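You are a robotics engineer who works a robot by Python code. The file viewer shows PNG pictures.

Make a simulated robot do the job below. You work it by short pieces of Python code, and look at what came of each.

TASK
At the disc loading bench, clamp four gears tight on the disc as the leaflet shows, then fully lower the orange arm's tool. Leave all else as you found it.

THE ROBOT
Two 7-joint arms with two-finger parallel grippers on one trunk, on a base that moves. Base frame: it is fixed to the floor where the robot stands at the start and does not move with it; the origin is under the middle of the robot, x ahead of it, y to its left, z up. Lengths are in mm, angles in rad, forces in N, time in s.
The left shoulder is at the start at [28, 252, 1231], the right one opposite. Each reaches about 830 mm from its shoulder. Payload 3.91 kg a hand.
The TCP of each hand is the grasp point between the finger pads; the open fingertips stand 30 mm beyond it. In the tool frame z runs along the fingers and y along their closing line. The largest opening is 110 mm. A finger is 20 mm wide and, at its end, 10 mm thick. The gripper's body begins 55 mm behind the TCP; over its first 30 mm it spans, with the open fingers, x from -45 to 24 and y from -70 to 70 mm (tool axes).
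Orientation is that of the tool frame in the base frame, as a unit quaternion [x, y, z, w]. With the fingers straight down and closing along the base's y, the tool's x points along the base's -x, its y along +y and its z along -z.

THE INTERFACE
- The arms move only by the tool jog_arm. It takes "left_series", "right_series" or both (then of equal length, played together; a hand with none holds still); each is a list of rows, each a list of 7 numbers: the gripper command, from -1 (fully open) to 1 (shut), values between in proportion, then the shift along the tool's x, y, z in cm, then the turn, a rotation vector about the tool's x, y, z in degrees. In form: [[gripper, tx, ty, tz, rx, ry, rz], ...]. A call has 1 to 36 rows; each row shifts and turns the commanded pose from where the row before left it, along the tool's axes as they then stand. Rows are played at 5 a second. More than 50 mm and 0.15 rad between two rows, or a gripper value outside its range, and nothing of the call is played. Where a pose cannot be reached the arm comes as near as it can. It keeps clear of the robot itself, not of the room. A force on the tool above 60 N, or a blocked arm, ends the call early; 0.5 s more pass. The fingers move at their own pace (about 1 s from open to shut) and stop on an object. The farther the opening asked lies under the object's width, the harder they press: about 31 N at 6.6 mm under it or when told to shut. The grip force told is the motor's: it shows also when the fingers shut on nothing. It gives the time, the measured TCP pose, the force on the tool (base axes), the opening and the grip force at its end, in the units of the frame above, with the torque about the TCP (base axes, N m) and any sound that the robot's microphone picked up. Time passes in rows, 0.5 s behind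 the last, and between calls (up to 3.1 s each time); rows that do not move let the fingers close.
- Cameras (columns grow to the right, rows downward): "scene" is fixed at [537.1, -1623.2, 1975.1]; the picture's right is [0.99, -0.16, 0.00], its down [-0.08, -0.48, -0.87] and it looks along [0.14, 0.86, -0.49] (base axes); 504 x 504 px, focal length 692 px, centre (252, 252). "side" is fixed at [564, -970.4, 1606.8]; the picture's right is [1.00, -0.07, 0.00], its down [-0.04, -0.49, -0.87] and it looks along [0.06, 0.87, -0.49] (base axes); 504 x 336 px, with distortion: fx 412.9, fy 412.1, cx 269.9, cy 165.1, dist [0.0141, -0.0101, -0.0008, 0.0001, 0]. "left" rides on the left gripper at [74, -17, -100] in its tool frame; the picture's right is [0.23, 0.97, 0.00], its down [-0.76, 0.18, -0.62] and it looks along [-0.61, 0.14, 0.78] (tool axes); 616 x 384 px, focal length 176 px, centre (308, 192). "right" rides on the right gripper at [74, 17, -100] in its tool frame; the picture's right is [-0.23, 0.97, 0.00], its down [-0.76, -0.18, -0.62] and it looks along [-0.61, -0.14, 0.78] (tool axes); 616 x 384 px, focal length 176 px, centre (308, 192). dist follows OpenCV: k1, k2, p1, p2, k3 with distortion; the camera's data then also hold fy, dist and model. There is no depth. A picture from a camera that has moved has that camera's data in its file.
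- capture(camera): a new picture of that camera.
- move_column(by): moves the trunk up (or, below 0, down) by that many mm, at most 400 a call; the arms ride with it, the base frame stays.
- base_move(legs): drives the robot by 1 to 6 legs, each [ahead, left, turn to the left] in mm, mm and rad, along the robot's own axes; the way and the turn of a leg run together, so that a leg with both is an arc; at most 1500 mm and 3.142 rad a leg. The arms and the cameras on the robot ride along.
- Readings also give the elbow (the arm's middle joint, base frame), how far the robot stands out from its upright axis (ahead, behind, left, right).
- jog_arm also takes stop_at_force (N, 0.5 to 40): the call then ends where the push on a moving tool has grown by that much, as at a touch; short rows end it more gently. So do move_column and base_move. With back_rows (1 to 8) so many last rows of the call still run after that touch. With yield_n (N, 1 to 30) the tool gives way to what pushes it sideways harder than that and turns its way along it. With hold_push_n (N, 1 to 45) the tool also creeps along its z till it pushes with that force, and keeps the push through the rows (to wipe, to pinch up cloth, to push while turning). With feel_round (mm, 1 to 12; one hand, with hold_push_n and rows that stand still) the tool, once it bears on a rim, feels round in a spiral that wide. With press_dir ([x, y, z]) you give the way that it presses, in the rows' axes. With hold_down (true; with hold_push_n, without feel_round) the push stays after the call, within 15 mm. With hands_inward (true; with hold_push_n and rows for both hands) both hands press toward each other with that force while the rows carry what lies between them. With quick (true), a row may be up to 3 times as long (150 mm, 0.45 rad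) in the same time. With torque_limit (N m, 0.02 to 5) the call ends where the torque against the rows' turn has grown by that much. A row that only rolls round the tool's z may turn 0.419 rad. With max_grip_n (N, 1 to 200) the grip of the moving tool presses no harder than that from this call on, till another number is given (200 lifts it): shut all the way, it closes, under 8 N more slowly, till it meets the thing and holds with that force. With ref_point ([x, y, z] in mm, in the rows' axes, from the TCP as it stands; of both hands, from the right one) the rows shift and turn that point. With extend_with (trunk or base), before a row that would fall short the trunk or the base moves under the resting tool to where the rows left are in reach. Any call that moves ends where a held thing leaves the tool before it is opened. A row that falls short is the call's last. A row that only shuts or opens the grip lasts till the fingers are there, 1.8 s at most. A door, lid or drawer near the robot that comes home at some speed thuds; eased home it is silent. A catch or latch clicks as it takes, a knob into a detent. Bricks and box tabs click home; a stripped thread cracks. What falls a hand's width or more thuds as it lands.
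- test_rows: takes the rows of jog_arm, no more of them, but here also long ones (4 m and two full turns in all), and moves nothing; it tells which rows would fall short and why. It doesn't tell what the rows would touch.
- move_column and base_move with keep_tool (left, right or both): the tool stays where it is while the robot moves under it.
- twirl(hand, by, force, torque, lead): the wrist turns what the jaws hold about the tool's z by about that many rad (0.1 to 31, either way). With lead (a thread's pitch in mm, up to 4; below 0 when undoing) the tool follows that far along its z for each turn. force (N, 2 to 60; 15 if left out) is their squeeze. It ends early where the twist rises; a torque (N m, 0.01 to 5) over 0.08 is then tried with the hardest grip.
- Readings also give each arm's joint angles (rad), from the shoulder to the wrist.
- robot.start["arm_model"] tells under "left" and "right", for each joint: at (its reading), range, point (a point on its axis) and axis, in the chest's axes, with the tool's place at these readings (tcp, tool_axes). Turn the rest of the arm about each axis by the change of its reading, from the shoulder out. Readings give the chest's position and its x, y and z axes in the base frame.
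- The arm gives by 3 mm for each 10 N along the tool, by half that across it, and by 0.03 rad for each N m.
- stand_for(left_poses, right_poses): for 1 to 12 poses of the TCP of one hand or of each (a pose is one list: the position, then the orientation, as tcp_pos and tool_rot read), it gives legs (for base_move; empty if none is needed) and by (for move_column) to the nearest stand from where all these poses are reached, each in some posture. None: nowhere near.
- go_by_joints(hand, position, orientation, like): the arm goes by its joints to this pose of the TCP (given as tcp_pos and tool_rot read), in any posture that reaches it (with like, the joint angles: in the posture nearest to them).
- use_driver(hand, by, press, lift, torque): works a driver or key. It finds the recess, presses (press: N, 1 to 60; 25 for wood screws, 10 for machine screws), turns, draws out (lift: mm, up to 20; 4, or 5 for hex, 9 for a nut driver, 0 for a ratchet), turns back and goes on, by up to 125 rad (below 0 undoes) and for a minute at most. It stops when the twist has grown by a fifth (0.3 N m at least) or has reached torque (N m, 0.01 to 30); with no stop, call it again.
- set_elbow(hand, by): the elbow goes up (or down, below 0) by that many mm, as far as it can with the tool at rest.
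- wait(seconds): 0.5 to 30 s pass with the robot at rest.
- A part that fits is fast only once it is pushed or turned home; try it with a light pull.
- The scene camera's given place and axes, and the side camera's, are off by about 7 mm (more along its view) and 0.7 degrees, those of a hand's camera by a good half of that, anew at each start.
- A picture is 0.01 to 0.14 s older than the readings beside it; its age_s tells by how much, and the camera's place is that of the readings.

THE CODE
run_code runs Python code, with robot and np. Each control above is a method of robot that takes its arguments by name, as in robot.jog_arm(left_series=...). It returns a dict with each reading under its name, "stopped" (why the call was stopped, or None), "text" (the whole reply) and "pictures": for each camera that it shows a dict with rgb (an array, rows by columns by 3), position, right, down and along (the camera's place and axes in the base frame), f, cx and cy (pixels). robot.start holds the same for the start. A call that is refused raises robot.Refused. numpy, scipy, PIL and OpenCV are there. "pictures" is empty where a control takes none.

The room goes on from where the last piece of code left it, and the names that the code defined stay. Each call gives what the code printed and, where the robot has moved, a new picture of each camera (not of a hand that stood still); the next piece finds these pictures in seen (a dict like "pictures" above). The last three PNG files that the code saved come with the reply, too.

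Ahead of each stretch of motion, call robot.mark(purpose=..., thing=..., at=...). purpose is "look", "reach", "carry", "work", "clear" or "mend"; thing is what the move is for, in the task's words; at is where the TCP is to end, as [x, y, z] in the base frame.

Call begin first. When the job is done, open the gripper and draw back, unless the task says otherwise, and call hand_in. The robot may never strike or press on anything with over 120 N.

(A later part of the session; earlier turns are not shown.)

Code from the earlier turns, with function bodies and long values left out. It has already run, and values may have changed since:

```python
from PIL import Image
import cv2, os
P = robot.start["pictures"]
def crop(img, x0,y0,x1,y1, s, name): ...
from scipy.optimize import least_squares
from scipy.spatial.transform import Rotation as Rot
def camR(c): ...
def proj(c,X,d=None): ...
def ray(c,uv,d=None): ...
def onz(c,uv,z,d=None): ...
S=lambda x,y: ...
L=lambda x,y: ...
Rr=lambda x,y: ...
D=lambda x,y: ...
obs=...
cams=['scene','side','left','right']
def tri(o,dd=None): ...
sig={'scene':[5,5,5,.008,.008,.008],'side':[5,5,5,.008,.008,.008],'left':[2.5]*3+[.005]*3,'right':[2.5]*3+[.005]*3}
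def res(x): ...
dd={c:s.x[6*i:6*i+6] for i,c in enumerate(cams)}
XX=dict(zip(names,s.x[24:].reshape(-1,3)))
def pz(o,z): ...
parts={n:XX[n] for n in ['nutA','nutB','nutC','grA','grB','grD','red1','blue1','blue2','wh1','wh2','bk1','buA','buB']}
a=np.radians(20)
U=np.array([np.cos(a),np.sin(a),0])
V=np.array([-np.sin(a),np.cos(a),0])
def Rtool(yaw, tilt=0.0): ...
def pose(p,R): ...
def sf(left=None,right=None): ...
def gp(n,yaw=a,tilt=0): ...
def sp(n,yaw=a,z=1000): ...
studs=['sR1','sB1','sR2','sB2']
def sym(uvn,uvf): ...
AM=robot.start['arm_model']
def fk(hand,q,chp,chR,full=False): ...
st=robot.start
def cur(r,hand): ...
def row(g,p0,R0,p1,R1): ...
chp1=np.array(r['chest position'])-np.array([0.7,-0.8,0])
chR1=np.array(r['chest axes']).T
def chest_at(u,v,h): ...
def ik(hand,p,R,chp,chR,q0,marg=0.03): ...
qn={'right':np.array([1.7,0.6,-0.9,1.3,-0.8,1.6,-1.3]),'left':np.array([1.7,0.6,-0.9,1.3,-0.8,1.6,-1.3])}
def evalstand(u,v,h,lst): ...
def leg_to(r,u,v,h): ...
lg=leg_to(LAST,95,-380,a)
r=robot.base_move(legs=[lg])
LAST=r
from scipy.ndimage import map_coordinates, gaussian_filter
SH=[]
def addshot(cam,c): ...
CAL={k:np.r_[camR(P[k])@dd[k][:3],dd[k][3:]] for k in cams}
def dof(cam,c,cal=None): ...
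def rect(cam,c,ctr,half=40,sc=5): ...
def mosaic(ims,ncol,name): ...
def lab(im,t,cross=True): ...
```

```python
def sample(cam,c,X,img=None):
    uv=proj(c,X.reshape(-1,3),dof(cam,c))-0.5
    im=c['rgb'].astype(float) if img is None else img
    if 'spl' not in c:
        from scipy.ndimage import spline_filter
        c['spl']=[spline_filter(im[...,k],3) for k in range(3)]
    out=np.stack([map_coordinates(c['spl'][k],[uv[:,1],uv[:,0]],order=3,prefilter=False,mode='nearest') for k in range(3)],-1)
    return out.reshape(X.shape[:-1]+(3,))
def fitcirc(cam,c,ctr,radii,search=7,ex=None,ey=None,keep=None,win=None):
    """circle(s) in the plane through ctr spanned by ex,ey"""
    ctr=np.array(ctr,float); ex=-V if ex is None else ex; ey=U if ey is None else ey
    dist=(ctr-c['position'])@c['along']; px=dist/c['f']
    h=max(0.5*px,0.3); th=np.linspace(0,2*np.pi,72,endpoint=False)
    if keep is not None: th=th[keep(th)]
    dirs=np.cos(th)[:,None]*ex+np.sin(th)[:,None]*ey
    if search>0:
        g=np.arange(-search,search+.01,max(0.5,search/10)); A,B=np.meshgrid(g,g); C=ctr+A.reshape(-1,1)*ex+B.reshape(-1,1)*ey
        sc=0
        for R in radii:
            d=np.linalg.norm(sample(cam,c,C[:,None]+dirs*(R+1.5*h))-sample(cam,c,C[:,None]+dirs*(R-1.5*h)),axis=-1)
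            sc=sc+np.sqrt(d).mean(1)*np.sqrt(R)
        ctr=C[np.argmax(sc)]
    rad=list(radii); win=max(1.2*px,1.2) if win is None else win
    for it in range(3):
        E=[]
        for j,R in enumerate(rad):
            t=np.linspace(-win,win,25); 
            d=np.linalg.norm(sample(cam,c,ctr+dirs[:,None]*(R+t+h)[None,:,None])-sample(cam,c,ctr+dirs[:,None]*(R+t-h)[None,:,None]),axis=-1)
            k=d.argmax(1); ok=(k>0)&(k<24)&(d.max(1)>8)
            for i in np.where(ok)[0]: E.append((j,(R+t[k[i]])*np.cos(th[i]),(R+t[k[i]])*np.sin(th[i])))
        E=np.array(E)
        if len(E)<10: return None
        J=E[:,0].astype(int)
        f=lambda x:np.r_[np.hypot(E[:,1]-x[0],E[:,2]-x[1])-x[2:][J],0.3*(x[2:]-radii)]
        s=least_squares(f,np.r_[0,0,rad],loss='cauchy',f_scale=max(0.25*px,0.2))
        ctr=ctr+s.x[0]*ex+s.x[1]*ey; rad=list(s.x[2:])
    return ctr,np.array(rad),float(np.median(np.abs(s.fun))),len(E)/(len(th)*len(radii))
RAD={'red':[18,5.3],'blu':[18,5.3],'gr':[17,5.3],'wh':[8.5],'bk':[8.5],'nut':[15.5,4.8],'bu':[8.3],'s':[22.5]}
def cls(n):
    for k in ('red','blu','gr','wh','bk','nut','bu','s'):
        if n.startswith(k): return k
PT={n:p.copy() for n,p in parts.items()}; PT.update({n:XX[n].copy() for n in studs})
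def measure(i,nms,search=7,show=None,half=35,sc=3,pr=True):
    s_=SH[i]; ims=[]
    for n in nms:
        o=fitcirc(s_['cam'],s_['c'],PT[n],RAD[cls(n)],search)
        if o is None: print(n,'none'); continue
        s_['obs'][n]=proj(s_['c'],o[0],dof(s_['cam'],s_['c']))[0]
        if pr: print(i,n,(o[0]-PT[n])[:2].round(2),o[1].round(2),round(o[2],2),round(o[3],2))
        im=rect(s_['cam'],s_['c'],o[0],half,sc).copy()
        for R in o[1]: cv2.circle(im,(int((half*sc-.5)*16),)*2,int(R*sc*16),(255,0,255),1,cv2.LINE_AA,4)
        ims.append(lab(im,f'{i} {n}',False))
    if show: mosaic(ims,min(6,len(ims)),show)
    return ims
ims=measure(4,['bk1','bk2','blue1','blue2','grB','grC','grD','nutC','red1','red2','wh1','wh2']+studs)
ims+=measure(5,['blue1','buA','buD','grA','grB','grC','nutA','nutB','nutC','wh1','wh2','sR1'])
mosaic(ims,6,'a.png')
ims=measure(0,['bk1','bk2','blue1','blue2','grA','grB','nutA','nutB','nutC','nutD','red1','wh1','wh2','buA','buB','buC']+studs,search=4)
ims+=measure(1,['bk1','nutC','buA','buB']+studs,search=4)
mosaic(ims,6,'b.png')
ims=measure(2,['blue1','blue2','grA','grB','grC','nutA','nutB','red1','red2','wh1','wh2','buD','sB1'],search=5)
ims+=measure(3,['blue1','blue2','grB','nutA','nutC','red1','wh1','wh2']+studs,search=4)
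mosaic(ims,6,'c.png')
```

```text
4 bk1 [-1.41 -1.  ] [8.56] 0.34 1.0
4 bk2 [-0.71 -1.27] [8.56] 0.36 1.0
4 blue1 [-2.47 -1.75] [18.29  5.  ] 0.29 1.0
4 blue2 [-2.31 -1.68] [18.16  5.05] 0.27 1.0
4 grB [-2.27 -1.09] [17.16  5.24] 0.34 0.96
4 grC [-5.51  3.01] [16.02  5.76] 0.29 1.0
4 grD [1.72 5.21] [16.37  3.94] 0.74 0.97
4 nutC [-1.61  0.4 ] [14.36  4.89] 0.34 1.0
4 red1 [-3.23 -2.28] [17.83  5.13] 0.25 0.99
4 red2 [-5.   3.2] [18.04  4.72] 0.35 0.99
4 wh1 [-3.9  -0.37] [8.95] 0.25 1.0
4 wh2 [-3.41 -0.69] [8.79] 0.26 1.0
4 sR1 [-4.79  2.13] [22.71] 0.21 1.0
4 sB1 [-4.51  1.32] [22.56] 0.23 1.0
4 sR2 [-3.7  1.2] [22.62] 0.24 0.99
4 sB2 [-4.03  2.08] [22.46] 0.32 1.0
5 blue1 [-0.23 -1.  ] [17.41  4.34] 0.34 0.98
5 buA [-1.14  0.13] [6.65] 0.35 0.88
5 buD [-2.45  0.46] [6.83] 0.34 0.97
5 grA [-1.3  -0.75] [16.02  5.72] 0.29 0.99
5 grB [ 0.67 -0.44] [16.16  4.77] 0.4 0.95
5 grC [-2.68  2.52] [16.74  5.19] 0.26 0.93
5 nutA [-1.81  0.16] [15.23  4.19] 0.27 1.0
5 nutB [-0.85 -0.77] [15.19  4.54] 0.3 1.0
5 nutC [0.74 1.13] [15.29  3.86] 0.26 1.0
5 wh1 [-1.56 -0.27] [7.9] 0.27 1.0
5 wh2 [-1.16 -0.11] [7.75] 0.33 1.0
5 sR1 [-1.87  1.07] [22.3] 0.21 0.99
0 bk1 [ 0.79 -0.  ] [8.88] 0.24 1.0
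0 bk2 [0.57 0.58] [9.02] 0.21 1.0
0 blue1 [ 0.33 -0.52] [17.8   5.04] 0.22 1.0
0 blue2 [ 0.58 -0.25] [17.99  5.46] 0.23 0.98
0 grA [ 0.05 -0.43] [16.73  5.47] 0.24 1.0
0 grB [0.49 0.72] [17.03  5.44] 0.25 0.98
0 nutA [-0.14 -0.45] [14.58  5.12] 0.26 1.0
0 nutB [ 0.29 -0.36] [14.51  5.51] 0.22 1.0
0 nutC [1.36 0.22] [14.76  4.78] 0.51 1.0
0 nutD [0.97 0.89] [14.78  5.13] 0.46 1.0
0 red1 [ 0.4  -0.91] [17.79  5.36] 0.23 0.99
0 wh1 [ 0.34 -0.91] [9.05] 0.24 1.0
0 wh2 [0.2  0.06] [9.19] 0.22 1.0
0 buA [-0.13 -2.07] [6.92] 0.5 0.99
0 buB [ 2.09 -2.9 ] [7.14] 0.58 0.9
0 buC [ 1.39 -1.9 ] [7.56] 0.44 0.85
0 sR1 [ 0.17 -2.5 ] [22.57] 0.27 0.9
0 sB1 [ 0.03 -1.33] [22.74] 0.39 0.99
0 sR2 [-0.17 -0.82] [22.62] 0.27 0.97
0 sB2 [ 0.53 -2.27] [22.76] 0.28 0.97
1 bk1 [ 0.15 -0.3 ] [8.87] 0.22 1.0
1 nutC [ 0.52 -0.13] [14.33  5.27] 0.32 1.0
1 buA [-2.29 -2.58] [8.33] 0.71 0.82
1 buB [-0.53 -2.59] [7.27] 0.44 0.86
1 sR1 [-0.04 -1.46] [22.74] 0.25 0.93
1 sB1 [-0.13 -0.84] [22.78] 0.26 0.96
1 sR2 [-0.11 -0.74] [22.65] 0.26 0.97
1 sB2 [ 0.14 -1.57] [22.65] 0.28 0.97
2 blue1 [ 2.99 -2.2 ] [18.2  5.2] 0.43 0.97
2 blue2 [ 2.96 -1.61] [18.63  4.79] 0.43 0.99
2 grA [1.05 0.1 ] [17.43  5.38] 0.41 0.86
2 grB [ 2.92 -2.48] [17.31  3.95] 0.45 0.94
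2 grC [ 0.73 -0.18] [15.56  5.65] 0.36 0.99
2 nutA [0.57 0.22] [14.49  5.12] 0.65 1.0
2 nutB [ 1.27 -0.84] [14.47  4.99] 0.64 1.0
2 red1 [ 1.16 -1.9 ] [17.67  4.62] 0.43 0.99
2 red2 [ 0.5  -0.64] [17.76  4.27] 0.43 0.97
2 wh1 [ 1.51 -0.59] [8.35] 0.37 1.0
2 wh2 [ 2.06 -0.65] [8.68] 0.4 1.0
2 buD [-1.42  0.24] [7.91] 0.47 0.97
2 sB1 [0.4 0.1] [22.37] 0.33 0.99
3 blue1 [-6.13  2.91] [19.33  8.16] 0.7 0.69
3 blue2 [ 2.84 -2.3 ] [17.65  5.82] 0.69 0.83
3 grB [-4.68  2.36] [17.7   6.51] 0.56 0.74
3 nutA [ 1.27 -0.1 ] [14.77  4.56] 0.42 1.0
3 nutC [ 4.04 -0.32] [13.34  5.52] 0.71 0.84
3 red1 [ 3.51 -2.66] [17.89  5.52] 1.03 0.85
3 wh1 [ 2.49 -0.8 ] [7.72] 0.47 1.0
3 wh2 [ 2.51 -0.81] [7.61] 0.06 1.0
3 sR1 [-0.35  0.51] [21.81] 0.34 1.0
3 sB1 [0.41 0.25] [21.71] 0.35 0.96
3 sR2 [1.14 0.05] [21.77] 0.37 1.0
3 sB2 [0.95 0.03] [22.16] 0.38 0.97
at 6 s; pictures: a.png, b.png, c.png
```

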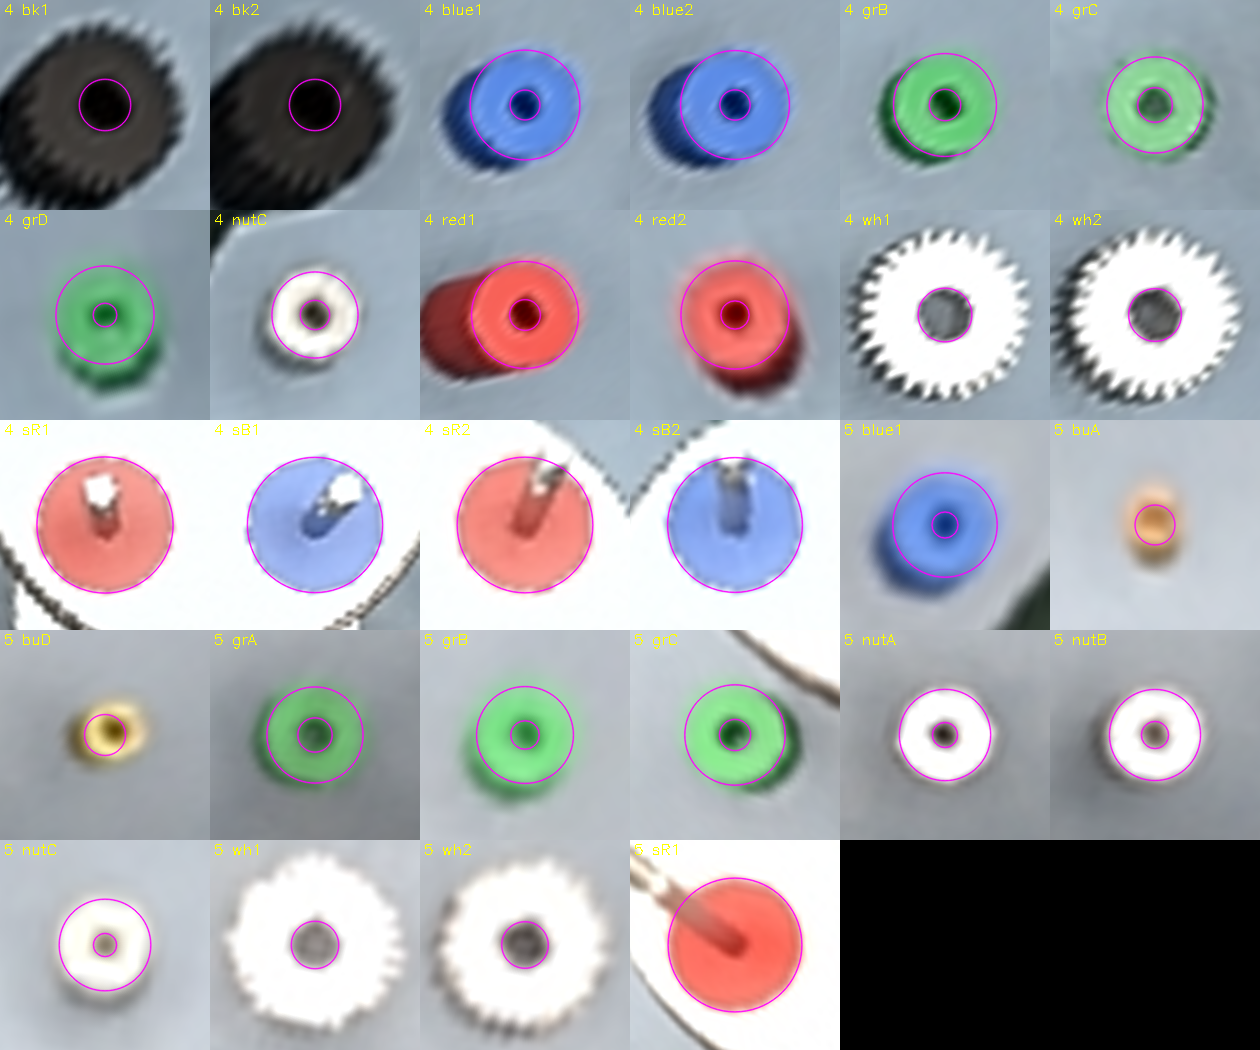

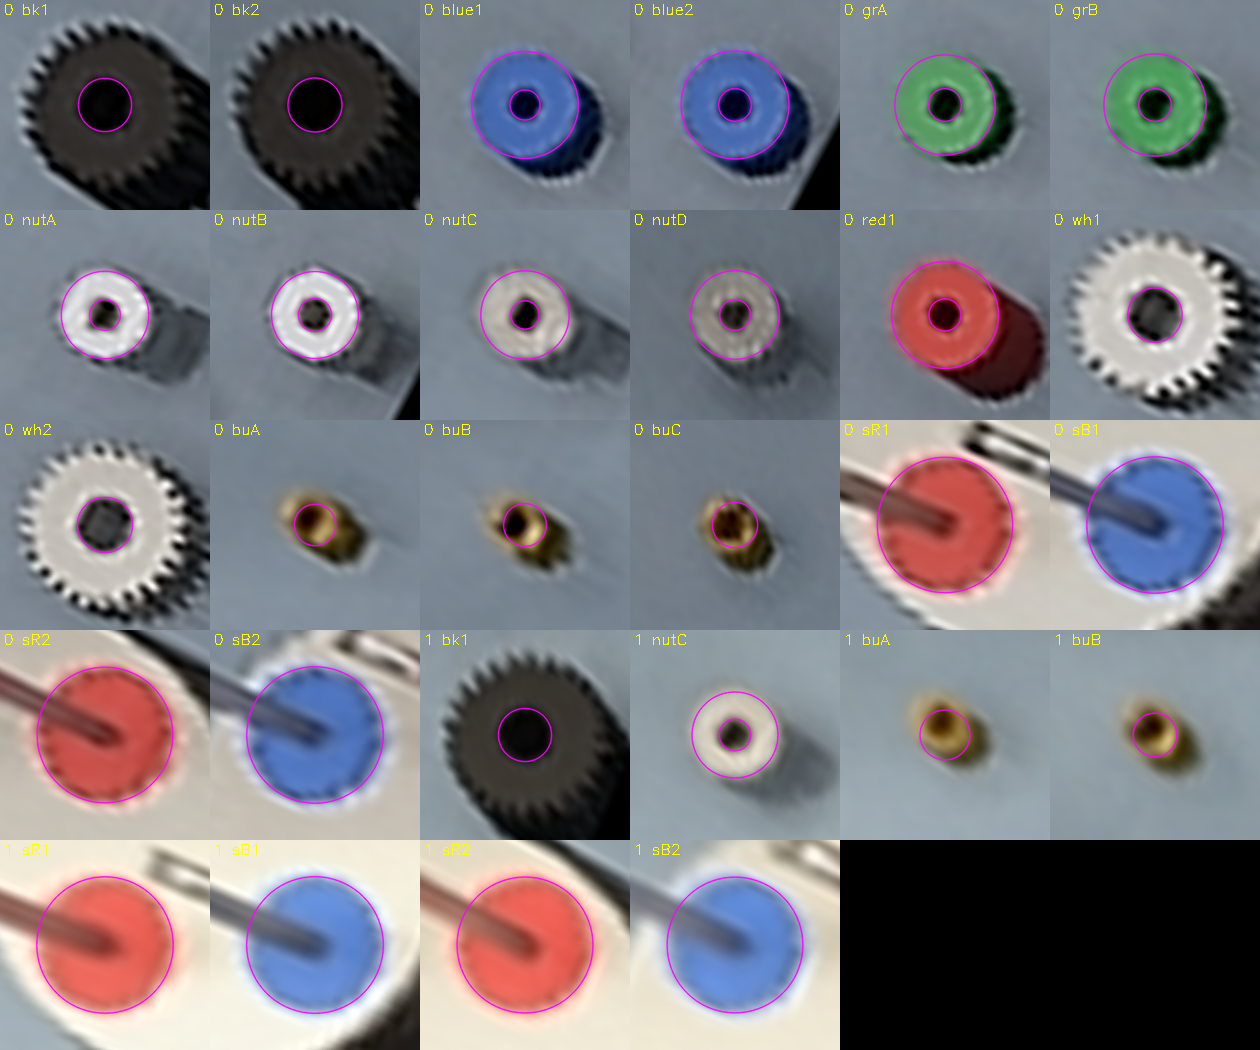

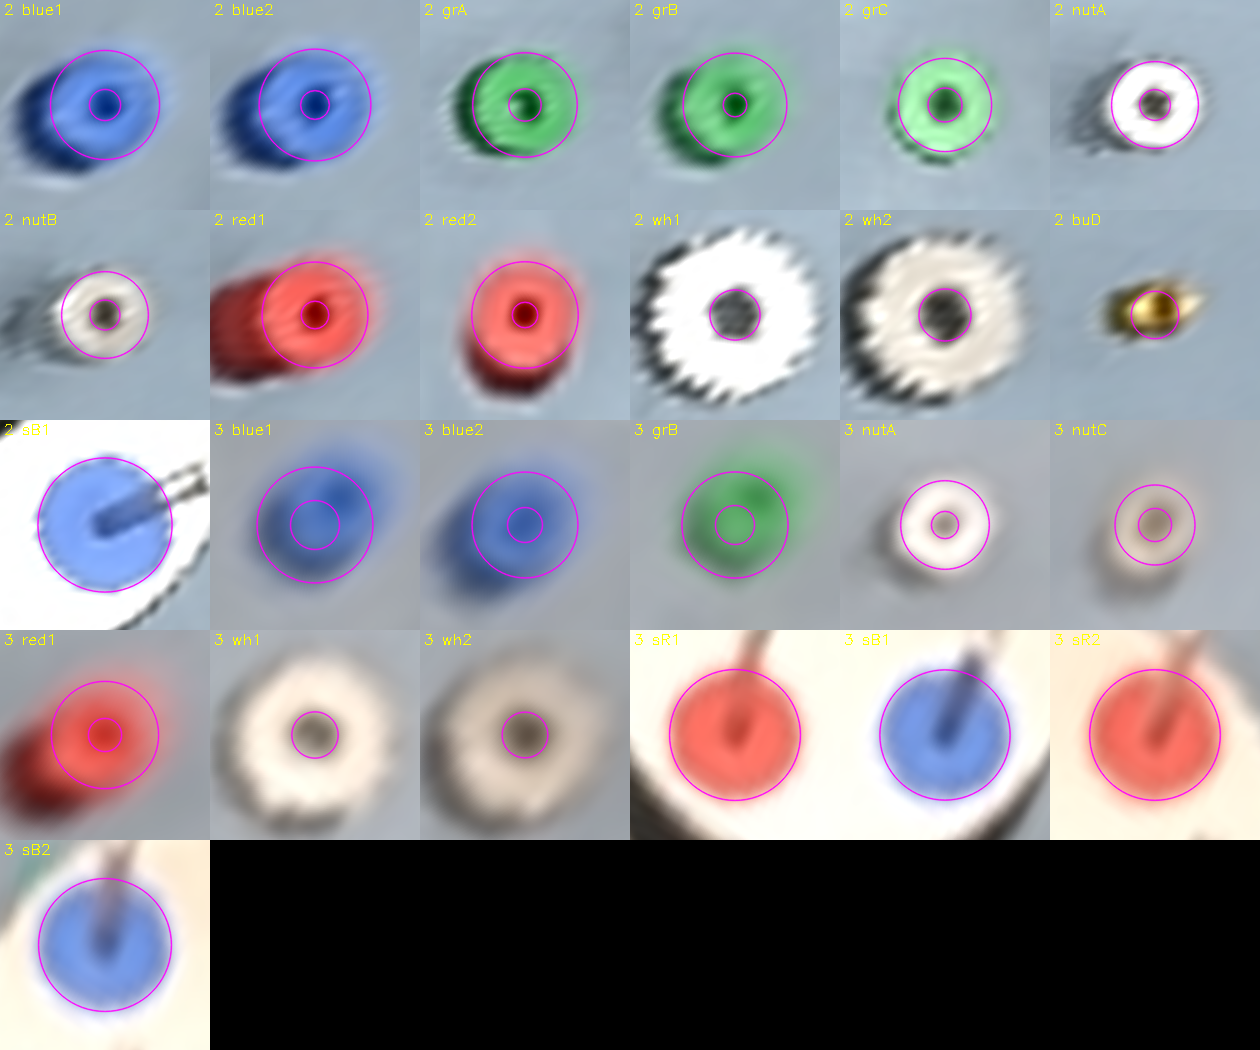

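```python
for n in ['blue1','blue2','grB','red1','nutC']:
    SH[3]['obs'][n]=np.array([uv for c,uv in obs[n] if c=='right'][0])
for i,cn in ((0,'scene'),(1,'side'),(3,'right')):
    for n in ('buA','buB'): SH[i]['obs'][n]=np.array([uv for c,uv in obs[n] if c==cn][0])
SH[0]['obs']['buC']=np.array(S(917,990)[1]); SH[2]['obs']['buD']=np.array(L(128,277)[1])
SH[5]['obs']['buD']=proj(SH[5]['c'],parts['buD']+1.2*(-V)-0.5*U,dof('right',SH[5]['c']))[0]
SH[5]['obs']['buA']=proj(SH[5]['c'],parts['buA']+1.2*V+1.5*U,dof('right',SH[5]['c']))[0]
SH[4]['obs']['buC']=proj(SH[4]['c'],parts['buC']+1.5*(-V)-0.5*U,dof('left',SH[4]['c']))[0]
for i,cn in ((1,'side'),(2,'left'),(3,'right')): SH[i]['obs']['grD']=np.array([uv for c,uv in obs['grD'] if c==cn][0])
ZC={'red':817.4,'blu':807.3,'gr':804.7,'wh':808,'bk':817.7,'nut':813,'bu':806,'s':949.6}
EXTRA=[]   # extra residual functions
def ba(pr=True,sp=0.3,sr=0.001):
    global CAL,ZC
    nm=list(PT); zc=list(ZC); hs=[i for i,s_ in enumerate(SH) if s_['cam'] in('left','right') and s_['obs']]
    x0=np.r_[np.concatenate([CAL[k] for k in cams]),[ZC[k] for k in zc],np.array([PT[n][:2] for n in nm]).ravel(),np.zeros(6*len(hs))]
    o1=24+len(zc); o2=o1+2*len(nm)
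    def unpack(x):
        cal={k:x[6*i:6*i+6] for i,k in enumerate(cams)}; z=dict(zip(zc,x[24:o1]))
        pts={n:np.r_[x[o1+2*i:o1+2*i+2],z[cls(n)]] for i,n in enumerate(nm)}
        return cal,z,pts,dict(zip(hs,x[o2:].reshape(-1,6)))
    def f(x,rep=False):
        cal,z,pts,nz=unpack(x); r=[]
        for i,s_ in enumerate(SH):
            if not s_['obs']: continue
            k=cal[s_['cam']]+nz.get(i,0); ns=list(s_['obs'])
            e=proj(s_['c'],np.array([pts[n] for n in ns]),dof(s_['cam'],s_['c'],k))-np.array([s_['obs'][n] for n in ns])
            w=np.array([2.5 if (cls(n)=='bu' and i<6) else 1 for n in ns])[:,None]
            r.append((e/0.15/w).ravel())
            if rep: print(i,s_['cam'],'rms',round(float(np.sqrt((e**2).mean())),2),'noise',np.round(nz.get(i,0)*np.r_[1,1,1,1e3,1e3,1e3],1),[(n,ee.round(1).tolist()) for n,ee in zip(ns,e) if np.abs(ee).max()>0.45])
        pri=[cal[k]/sig[k] for k in cams]+[(x[o2:].reshape(-1,6)/np.r_[[sp]*3,[sr]*3]).ravel()]
        for g in EXTRA: pri.append(np.atleast_1d(g(cal,z,pts)))
        r=np.concatenate(r); r=np.sign(r)*np.sqrt(2*(np.sqrt(1+r*r)-1))
        return np.concatenate([r]+pri)
    s=least_squares(f,x0,x_scale='jac',max_nfev=30)
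    if pr: f(s.x,True)
    CAL,ZC,pts,nz=unpack(s.x); PT.update(pts)
    sd=np.sqrt(np.diag(np.linalg.pinv(s.jac.T@s.jac)))
    for i,k in enumerate(cams):
        if pr or i>1: print(k,(CAL[k]*np.r_[1,1,1,1e3,1e3,1e3]).round(1),'sd',(sd[6*i:6*i+6]*np.r_[1,1,1,1e3,1e3,1e3]).round(1))
    print({k:round(float(v),1) for k,v in ZC.items()},'sd z',sd[24].round(1))
    return nz
ba()
for n in PT: print(n,PT[n].round(1),end='; ')
print([np.linalg.norm(PT[studs[i]]-PT[studs[(i+1)%4]]).round(2) for i in range(4)])
```

```text
0 scene rms 0.06 noise [0. 0. 0. 0. 0. 0.] []
1 side rms 0.04 noise [0. 0. 0. 0. 0. 0.] []
2 left rms 0.14 noise [ 0.1  0.  -0.2 -0.3  0.3 -0.1] [('grD', [0.1, 0.5])]
3 right rms 0.14 noise [-0.1  0.   0.   1.   0.5  0.1] []
4 left rms 0.13 noise [-0.2  0.   0.2  0.1 -0.2  0.1] [('grD', [0.0, -0.6])]
5 right rms 0.13 noise [ 0.1 -0.1 -0.1 -0.9 -0.4 -0. ] []
scene [-3.4 -3.2  8.6 -2.9  6.7  8.3] sd [3.5 3.2 3.5 1.6 1.9 1.6]
side [-2.8 -1.5 -7.   7.7  4.7 -1.2] sd [3.1 2.5 2.4 1.9 2.8 1.8]
left [-5.3  3.3  3.7 -6.7  1.7  0.1] sd [1.4 1.5 1.6 1.6 1.6 1.7]
right [-1.4 -4.2 -2.5  2.4  4.5  2. ] sd [1.6 1.6 1.6 1.6 1.8 1.8]
{'red': 824.9, 'blu': 815.0, 'gr': 812.2, 'wh': 815.2, 'bk': 825.4, 'nut': 820.1, 'bu': 813.6, 's': 954.2} sd z 1.9
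nutA [ 583.2 -411.1  820.1]; nutB [ 690.5 -582.   820.1]; nutC [ 856.8 -251.   820.1]; grA [ 639.3 -522.8  812.2]; grB [ 864.7 -435.9  812.2]; grD [940.1 134.  812.2]; red1 [ 805.5 -567.7  824.9]; blue1 [ 908.6 -535.4  815. ]; blue2 [ 906.  -615.9  815. ]; wh1 [ 662.  -363.7  815.2]; wh2 [ 774.4 -470.9  815.2]; bk1 [ 948.4 -359.2  825.4]; buA [ 832.2 -178.8  813.6]; buB [ 893.5 -151.7  813.6]; nutD [1213.2 -536.3  820.1]; bk2 [1111.7 -454.5  825.4]; buC [1104.3 -581.7  813.6]; buD [ 732.1 -639.5  813.6]; red2 [716.3 136.1 824.9]; grC [533.6  51.2 812.2]; sR1 [572.7 -65.6 954.2]; sB1 [ 600.2 -142.7  954.2]; sR2 [ 677.4 -115.3  954.2]; sB2 [649.7 -38.1 954.2]; [np.float64(81.83), np.float64(81.94), np.float64(82.02), np.float64(81.81)]
at 6 s; pictures: none, as the robot has not moved
```

```python
from scipy.spatial.transform import Slerp
def G(w): return float(np.clip(1-2*w/110,-1,1))
GR={'left':-1.,'right':-1.}
def dense(pts,rad=80):
    pts=[np.array(p,float) for p in pts]; out=[pts[0]]
    for i in range(1,len(pts)-1):
        A,B,C=pts[i-1],pts[i],pts[i+1]; la,lc=np.linalg.norm(B-A),np.linalg.norm(C-B)
        ra=min(rad,la*(0.5 if i>1 else 0.75)); rc=min(rad,lc*(0.5 if i<len(pts)-2 else 0.75))
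        a_,c_=B+(A-B)/la*ra,B+(C-B)/lc*rc
        for t in np.linspace(0,1,15): out.append((1-t)**2*a_+2*t*(1-t)*B+t*t*c_)
    out.append(pts[-1]); out=np.array(out)
    s=np.r_[0,np.cumsum(np.linalg.norm(np.diff(out,axis=0),axis=1))]
    return out,s
def prof(n):
    w=np.minimum(1,np.minimum((np.arange(n)+1)/2.5,(n-np.arange(n))/3.)); return np.cumsum(w)/w.sum()
def plan(hand,pts,R1=None,g=None,n=None,step=42,rad=80,rspan=(0.05,0.9),gspan=(0.1,0.6),start=None):
    p0,R0=cur(LAST,hand) if start is None else start
    R1=R0 if R1 is None else R1; g0=GR[hand]; g=g0 if g is None else g
    C,s=dense([p0]+list(pts),rad); sl=Slerp([0,1],Rot.from_matrix([R0,R1]))
    m=1 if n is None else n
    while True:
        f=prof(m); rows=[]; pp,RR=p0,R0; poses=[]
        for t in f:
            p=np.array([np.interp(t*s[-1],s,C[:,k]) for k in range(3)])
            R=sl(np.clip((t-rspan[0])/(rspan[1]-rspan[0]),0,1)).as_matrix()
            gg=g0+(g-g0)*np.clip((t-gspan[0])/(gspan[1]-gspan[0]),0,1)
            rows.append(row(gg,pp,RR,p,R)); pp,RR=p,R; poses.append((p,R))
        A=np.array(rows)
        if np.linalg.norm(A[:,1:4],axis=1).max()*10<=step and np.linalg.norm(A[:,4:],axis=1).max()<=8.0: return rows
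        m+=1
def brief(r,hands=('left','right')):
    print('t',r['t'],'stopped',r['stopped'])
    for h in hands:
        p,R=cur(r,h); e=Rot.from_matrix(R@Rtool(a).T).as_rotvec()
        print(' ',h,p,'rot',np.degrees(e).round(2),'F',r[h+'_wrist_force'],'M',r[h+'_moment'],'w',r[h+'_width'],'gf',r[h+'_gripper_force'],'q',np.round(r[h+'_joint angles'],2),'elb',np.round(r[h+'_elbow']))
    known=('t:','left_','right_','trunk travel','robot x','stands out','chest')
    for l in r['text'].split('\n'):
        if not l.startswith(known): print('  >',l)
def jog(left=None,right=None,quiet=False,**kw):
    global LAST
    k={}
    if left is not None: k['left_series']=left; GR['left']=left[-1][0]
    if right is not None: k['right_series']=right; GR['right']=right[-1][0]
    r=robot.jog_arm(**k,**kw); LAST=r
    if not quiet: brief(r,[h for h,x in(('left',left),('right',right)) if x is not None])
    return r
def both(la,ra):
    l=plan('left',**la); r=plan('right',**ra); n=max(len(l),len(r))
    while True:
        l=plan('left',n=n,**la); r=plan('right',n=n,**ra)
        if len(l)==len(r): return l,r
        n=max(len(l),len(r))
def test(left=None,right=None):
    k={}
    if left is not None: k['left_series']=left
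    if right is not None: k['right_series']=right
    t=robot.test_rows(**k)['text']; print('test:',t); return t.startswith('every')
def up(p,z): return np.array([p[0],p[1],z],float)
Ra=Rtool(a)
l,rr=both(dict(pts=[up(PT['red2'],1050),up(PT['red2'],895)],R1=Ra,g=G(58),rad=120),dict(pts=[up(PT['red1'],1000),up(PT['red1'],895)],R1=Ra,g=G(58),rad=120))
print(len(l))
if test(l,rr):
    robot.mark(purpose="reach",thing="red spacers",at=up(PT['red1'],835).tolist())
    r=jog(l,rr); print(r['pictures'].keys())
```

```text
14
test: every row is in reach
t 8.9 stopped None
  left [716.4 133.9 894. ] rot [ 0.13 -0.09  0.04] F [0.1, -0.5, -0.5] M [0.02, 0.01, -0.01] w 57.9 gf 0.1 q [ 2.1   0.58 -1.76  1.21 -1.48  1.42 -2.52] elb [ 416.  185. 1128.]
  right [ 807.6 -569.5  896.4] rot [ 0.13 -0.09  0.17] F [0.0, -0.2, -0.4] M [0.02, 0.0, 0.02] w 57.9 gf 0.0 q [ 2.04  1.28 -1.65  1.8  -1.6   1.48 -2.62] elb [ 588. -786. 1118.]
  > left joints allow a turn about the tool's z of: [0.349, -5.585]
  > right joints allow a turn about the tool's z of: [5.585, -0.349]
dict_keys([])
at 9 s; pictures: scene, right, left, side
```

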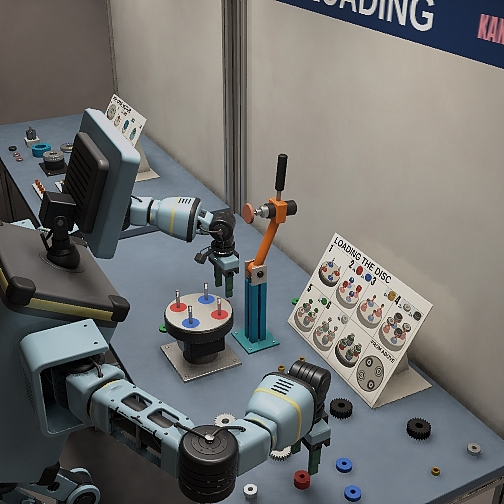

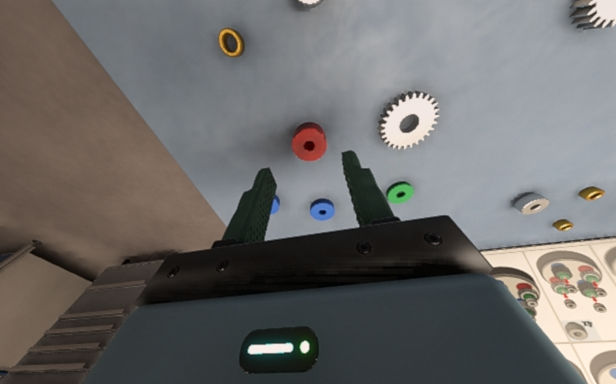

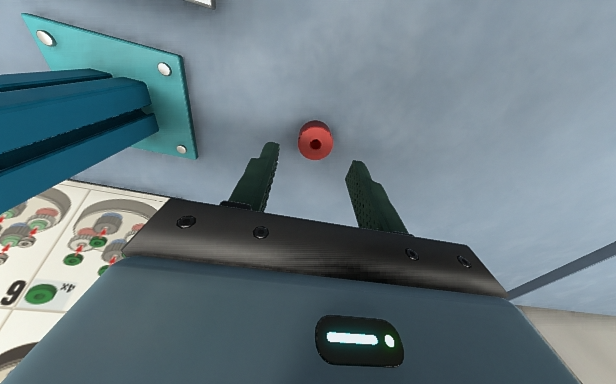

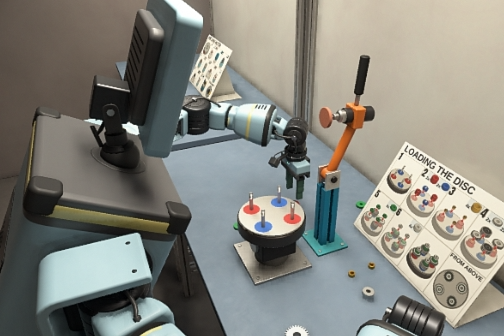

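```python
iL=addshot('left',seen['left']); iR=addshot('right',seen['right'])
RAD['bu']=[8.3,5.3]
ims=measure(iL,['red2'],half=30,sc=4)
ims+=measure(iR,['red1','blue1','grB','wh2','buD','nutC','buA','buB'],half=30,sc=4)
mosaic(ims,5,'a.png')
crop(seen['right']['rgb'],490,170,616,384,6,'b.png')
crop(seen['left']['rgb'],0,170,170,350,6,'c.png')
print(seen['right']['position'],seen['left']['position'])
```

```text
6 red2 [0.14 0.74] [17.56  5.41] 0.22 1.0
7 red1 [-1.19 -1.95] [17.64  5.51] 0.2 1.0
7 blue1 [-1.55 -2.08] [17.86  4.75] 0.18 0.99
7 grB [-1.42 -2.52] [16.71  5.08] 0.28 0.95
7 wh2 [-1.3  -2.12] [9.06] 0.1 1.0
7 buD [-0.62 -2.72] [8.03 6.07] 0.09 0.99
7 nutC [-0.85 -3.3 ] [15.03  4.4 ] 0.53 0.97
7 buA [-0.32 -3.84] [9.24 4.08] 0.37 0.91
7 buB [-1.54 -6.1 ] [9.15 6.47] 0.32 0.65
[ 733.1 -577.5  996.4] [652.7  92.6 995. ]
at 9 s; pictures: a.png, b.png, c.png
```

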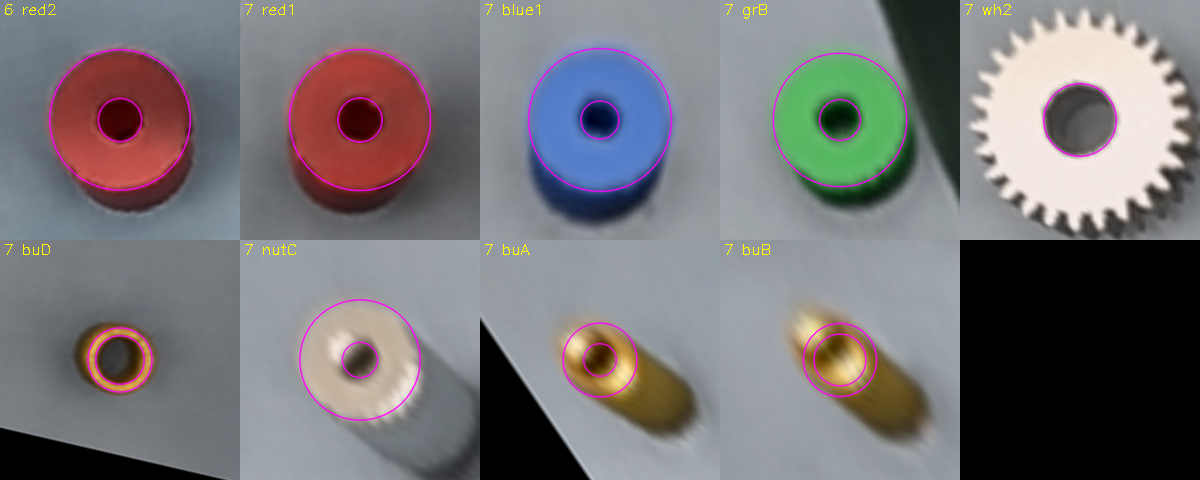

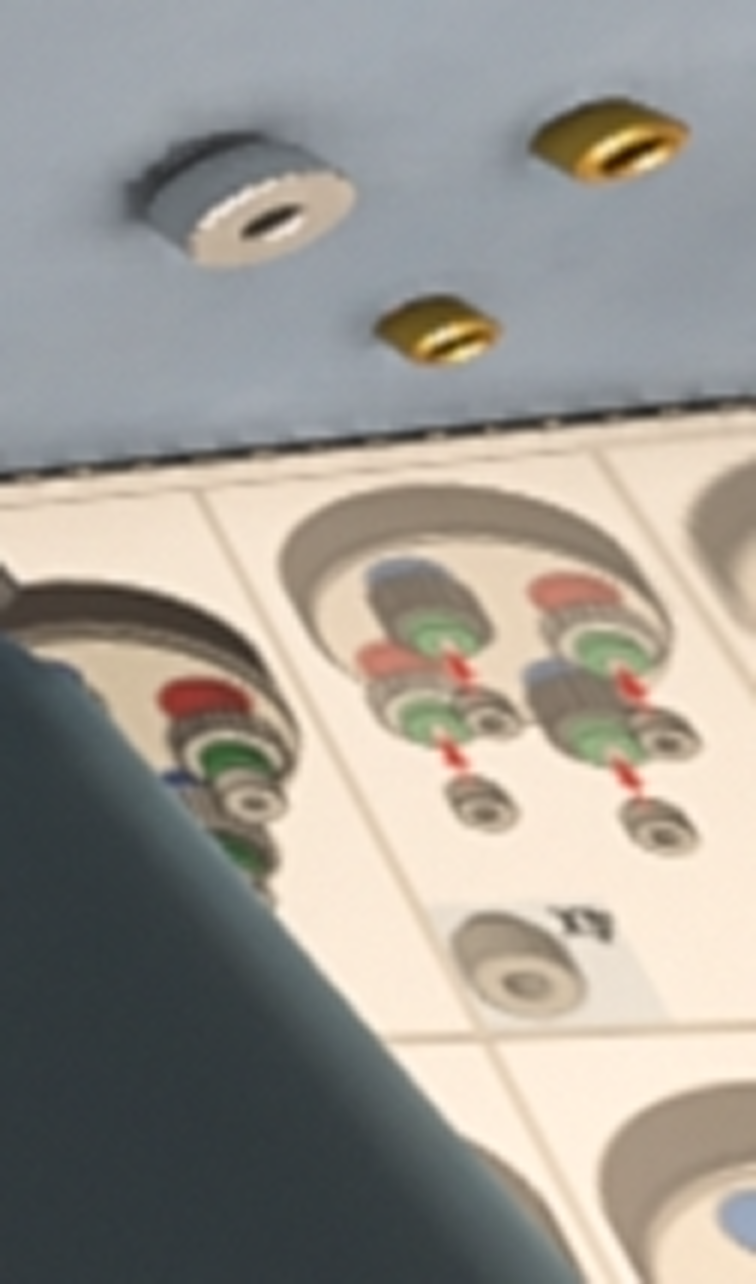

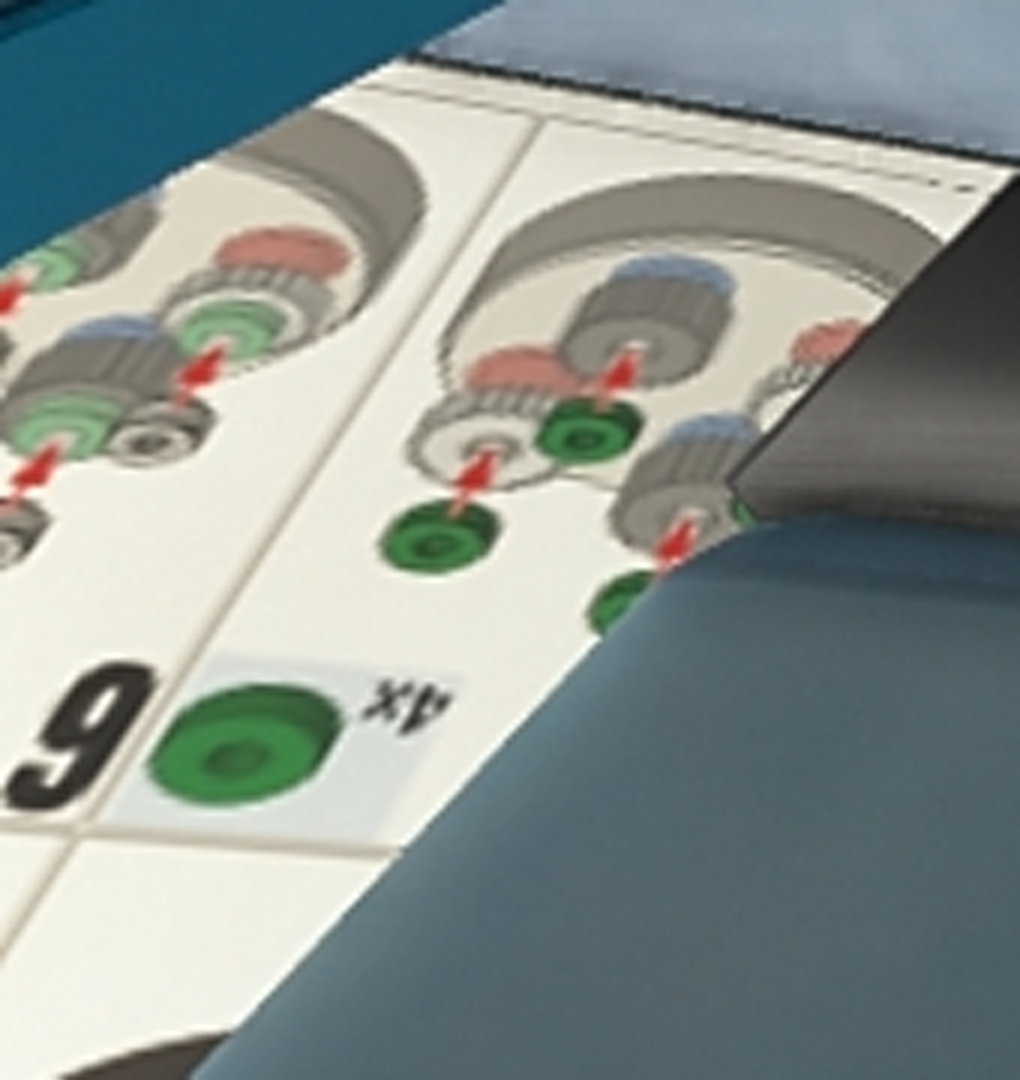

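```python
for n in ('buA','buB'): SH[iR]['obs'].pop(n)
ba()
for n in ['red1','red2']+studs: print(n,PT[n].round(1),end='; ')
def fingerview(cam,c,r,name,box=(240,110,400,230),s=8,extra=()):
    p,R=cur(r,cam); w=r[cam+'_width']
    x0,y0,x1,y1=box
    im=cv2.resize(np.ascontiguousarray(c['rgb'][y0:y1,x0:x1]),None,fx=s,fy=s,interpolation=cv2.INTER_CUBIC)
    for sg in(-1,1):
        Q=np.array([[10,sg*w/2,0],[10,sg*w/2,30],[-10,sg*w/2,30],[-10,sg*w/2,0]])
        uv=(proj(c,p+Q@R.T,dof(cam,c))-[x0,y0])*s
        cv2.polylines(im,[uv.round().astype('i4')],False,(255,0,255),1)
    Image.fromarray(im).save(name)
fingerview('left',seen['left'],LAST,'a.png'); fingerview('right',seen['right'],LAST,'b.png')
```

```text
0 scene rms 0.05 noise [0. 0. 0. 0. 0. 0.] []
1 side rms 0.06 noise [0. 0. 0. 0. 0. 0.] []
2 left rms 0.15 noise [ 0.2  0.  -0.2 -0.2  0.2 -0.1] []
3 right rms 0.15 noise [-0.1  0.   0.   1.1  0.7  0. ] []
4 left rms 0.15 noise [-0.2  0.   0.2 -0.  -0.3  0. ] [('grD', [0.0, -0.7])]
5 right rms 0.13 noise [-0.  -0.2 -0.1 -1.3  0.2 -0.2] []
6 left rms 0.02 noise [-0.1 -0.  -0.  -0.   0.2  0.1] []
7 right rms 0.04 noise [ 0.1  0.1  0.   0.3 -0.8  0.2] []
scene [-5.6 -2.4  6.8 -2.6  5.3  6.8] sd [3.2 3.  2.4 1.6 1.7 1.2]
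side [-3.2 -0.8 -8.   8.1  4.3 -2.8] sd [3.  2.5 1.9 1.8 2.6 1.4]
left [-5.6  2.6  3.9 -6.3  2.  -1.9] sd [1.3 1.4 1.5 1.2 1.2 1.4]
right [-0.6 -4.6 -1.8  1.3  5.8  0.9] sd [1.4 1.5 1.5 1.2 0.9 1.4]
{'red': 823.2, 'blu': 813.2, 'gr': 810.4, 'wh': 813.6, 'bk': 823.6, 'nut': 818.4, 'bu': 811.6, 's': 952.9} sd z 1.7
red1 [ 804.7 -568.7  823.2]; red2 [716.8 136.6 823.2]; sR1 [572.6 -65.7 952.9]; sB1 [ 599.9 -143.   952.9]; sR2 [ 677.3 -115.7  952.9]; sB2 [649.7 -38.3 952.9];
at 9 s; pictures: a.png, b.png
```

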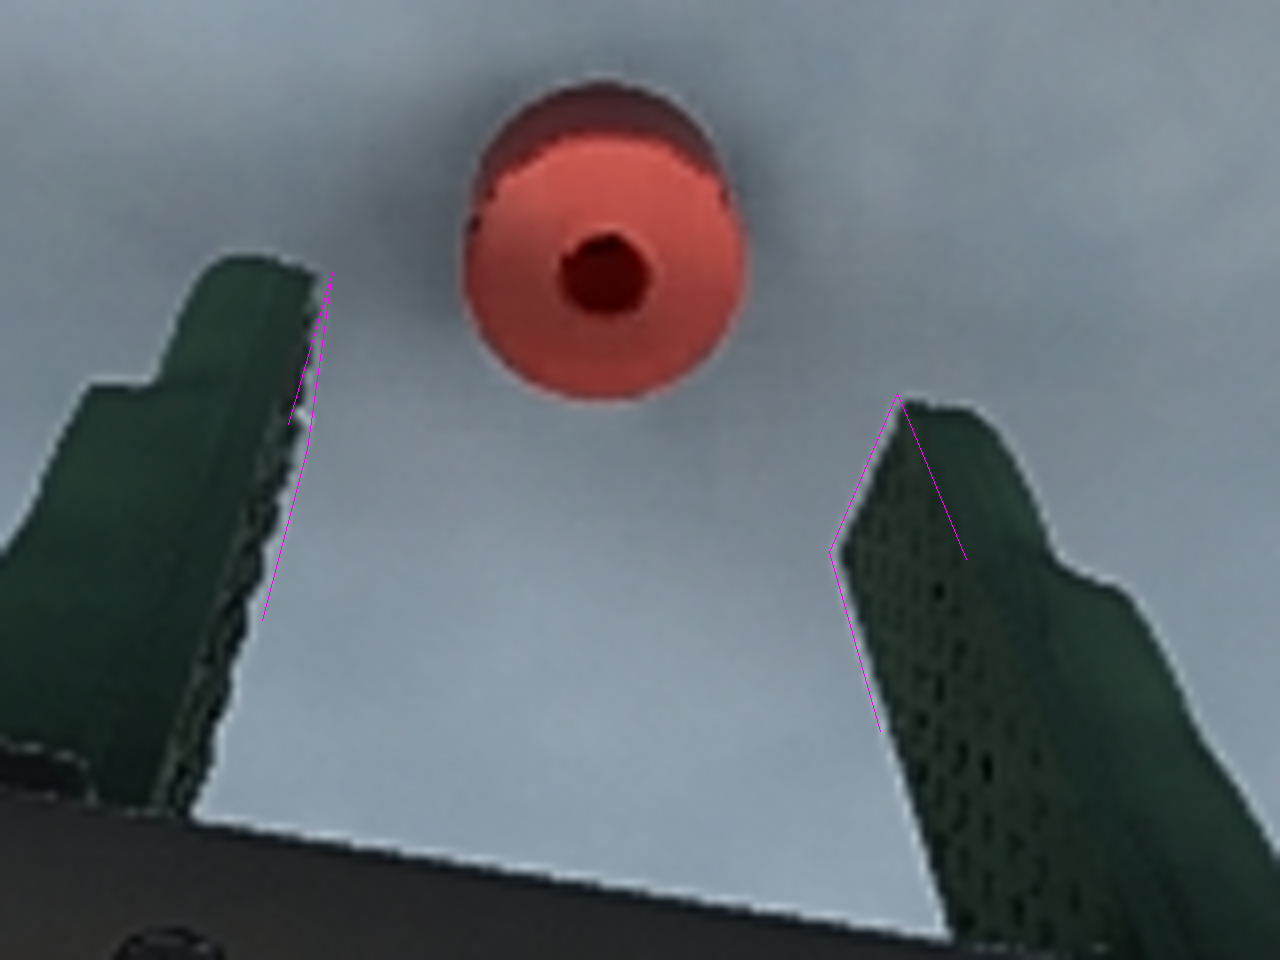

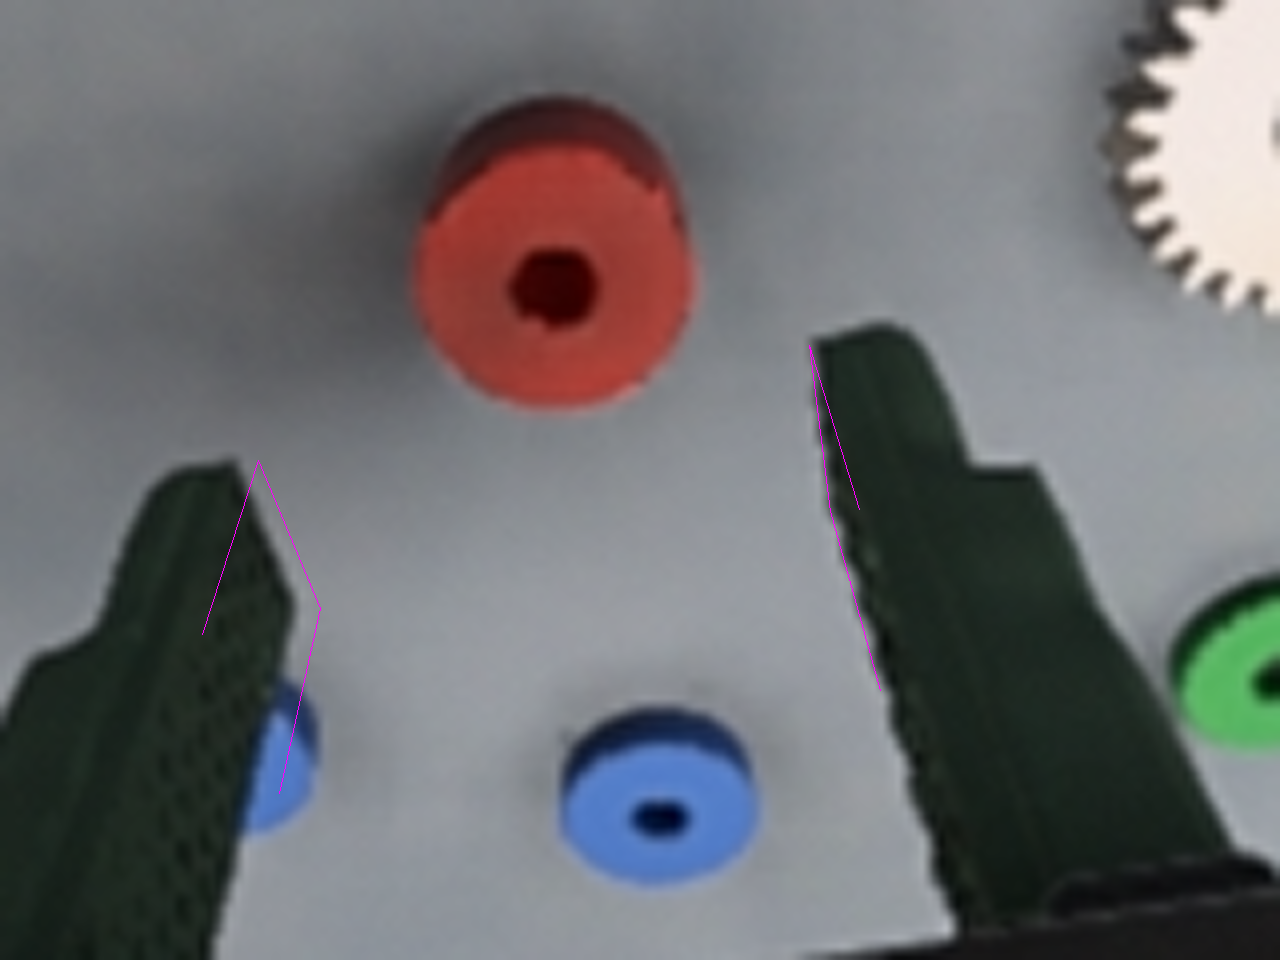

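```python
def tipview(cam,c,r,s=10,h=22):
    p,R=cur(r,cam); w=r[cam+'_width']; ims=[]
    for sg in(-1,1):
        Q=np.array([[10,sg*w/2,30],[-10,sg*w/2,30]]); uv=proj(c,p+Q@R.T,dof(cam,c)); m=uv.mean(0).round().astype(int)
        x0,y0=m-h; im=cv2.resize(np.ascontiguousarray(c['rgb'][y0:y0+2*h,x0:x0+2*h]),None,fx=s,fy=s,interpolation=cv2.INTER_CUBIC)
        im=(255*(im/255.)**0.7).astype('u1')
        for q in (uv-[x0,y0])*s: cv2.drawMarker(im,tuple(q.round().astype(int).tolist()),(255,0,255),0,8,1)
        ims.append(im); print(cam,sg,x0,y0,((uv-[x0,y0])*s).round())
    return ims
R6=LAST
mosaic(tipview('left',P['left'],st)+tipview('right',P['right'],st),2,'a.png')
mosaic(tipview('left',seen['left'],R6)+tipview('right',seen['right'],R6),2,'b.png')
```

```text
left -1 226 127 [[223. 107.]
 [217. 342.]]
left 1 357 155 [[271. 121.]
 [163. 311.]]
right -1 226 160 [[169. 128.]
 [266. 306.]]
right 1 352 134 [[220. 114.]
 [220. 333.]]
left -1 258 133 [[235. 110.]
 [204. 331.]]
left 1 326 147 [[261. 122.]
 [177. 320.]]
right -1 254 155 [[182. 124.]
 [260. 310.]]
right 1 320 142 [[211. 111.]
 [238. 319.]]
at 9 s; pictures: a.png, b.png
```

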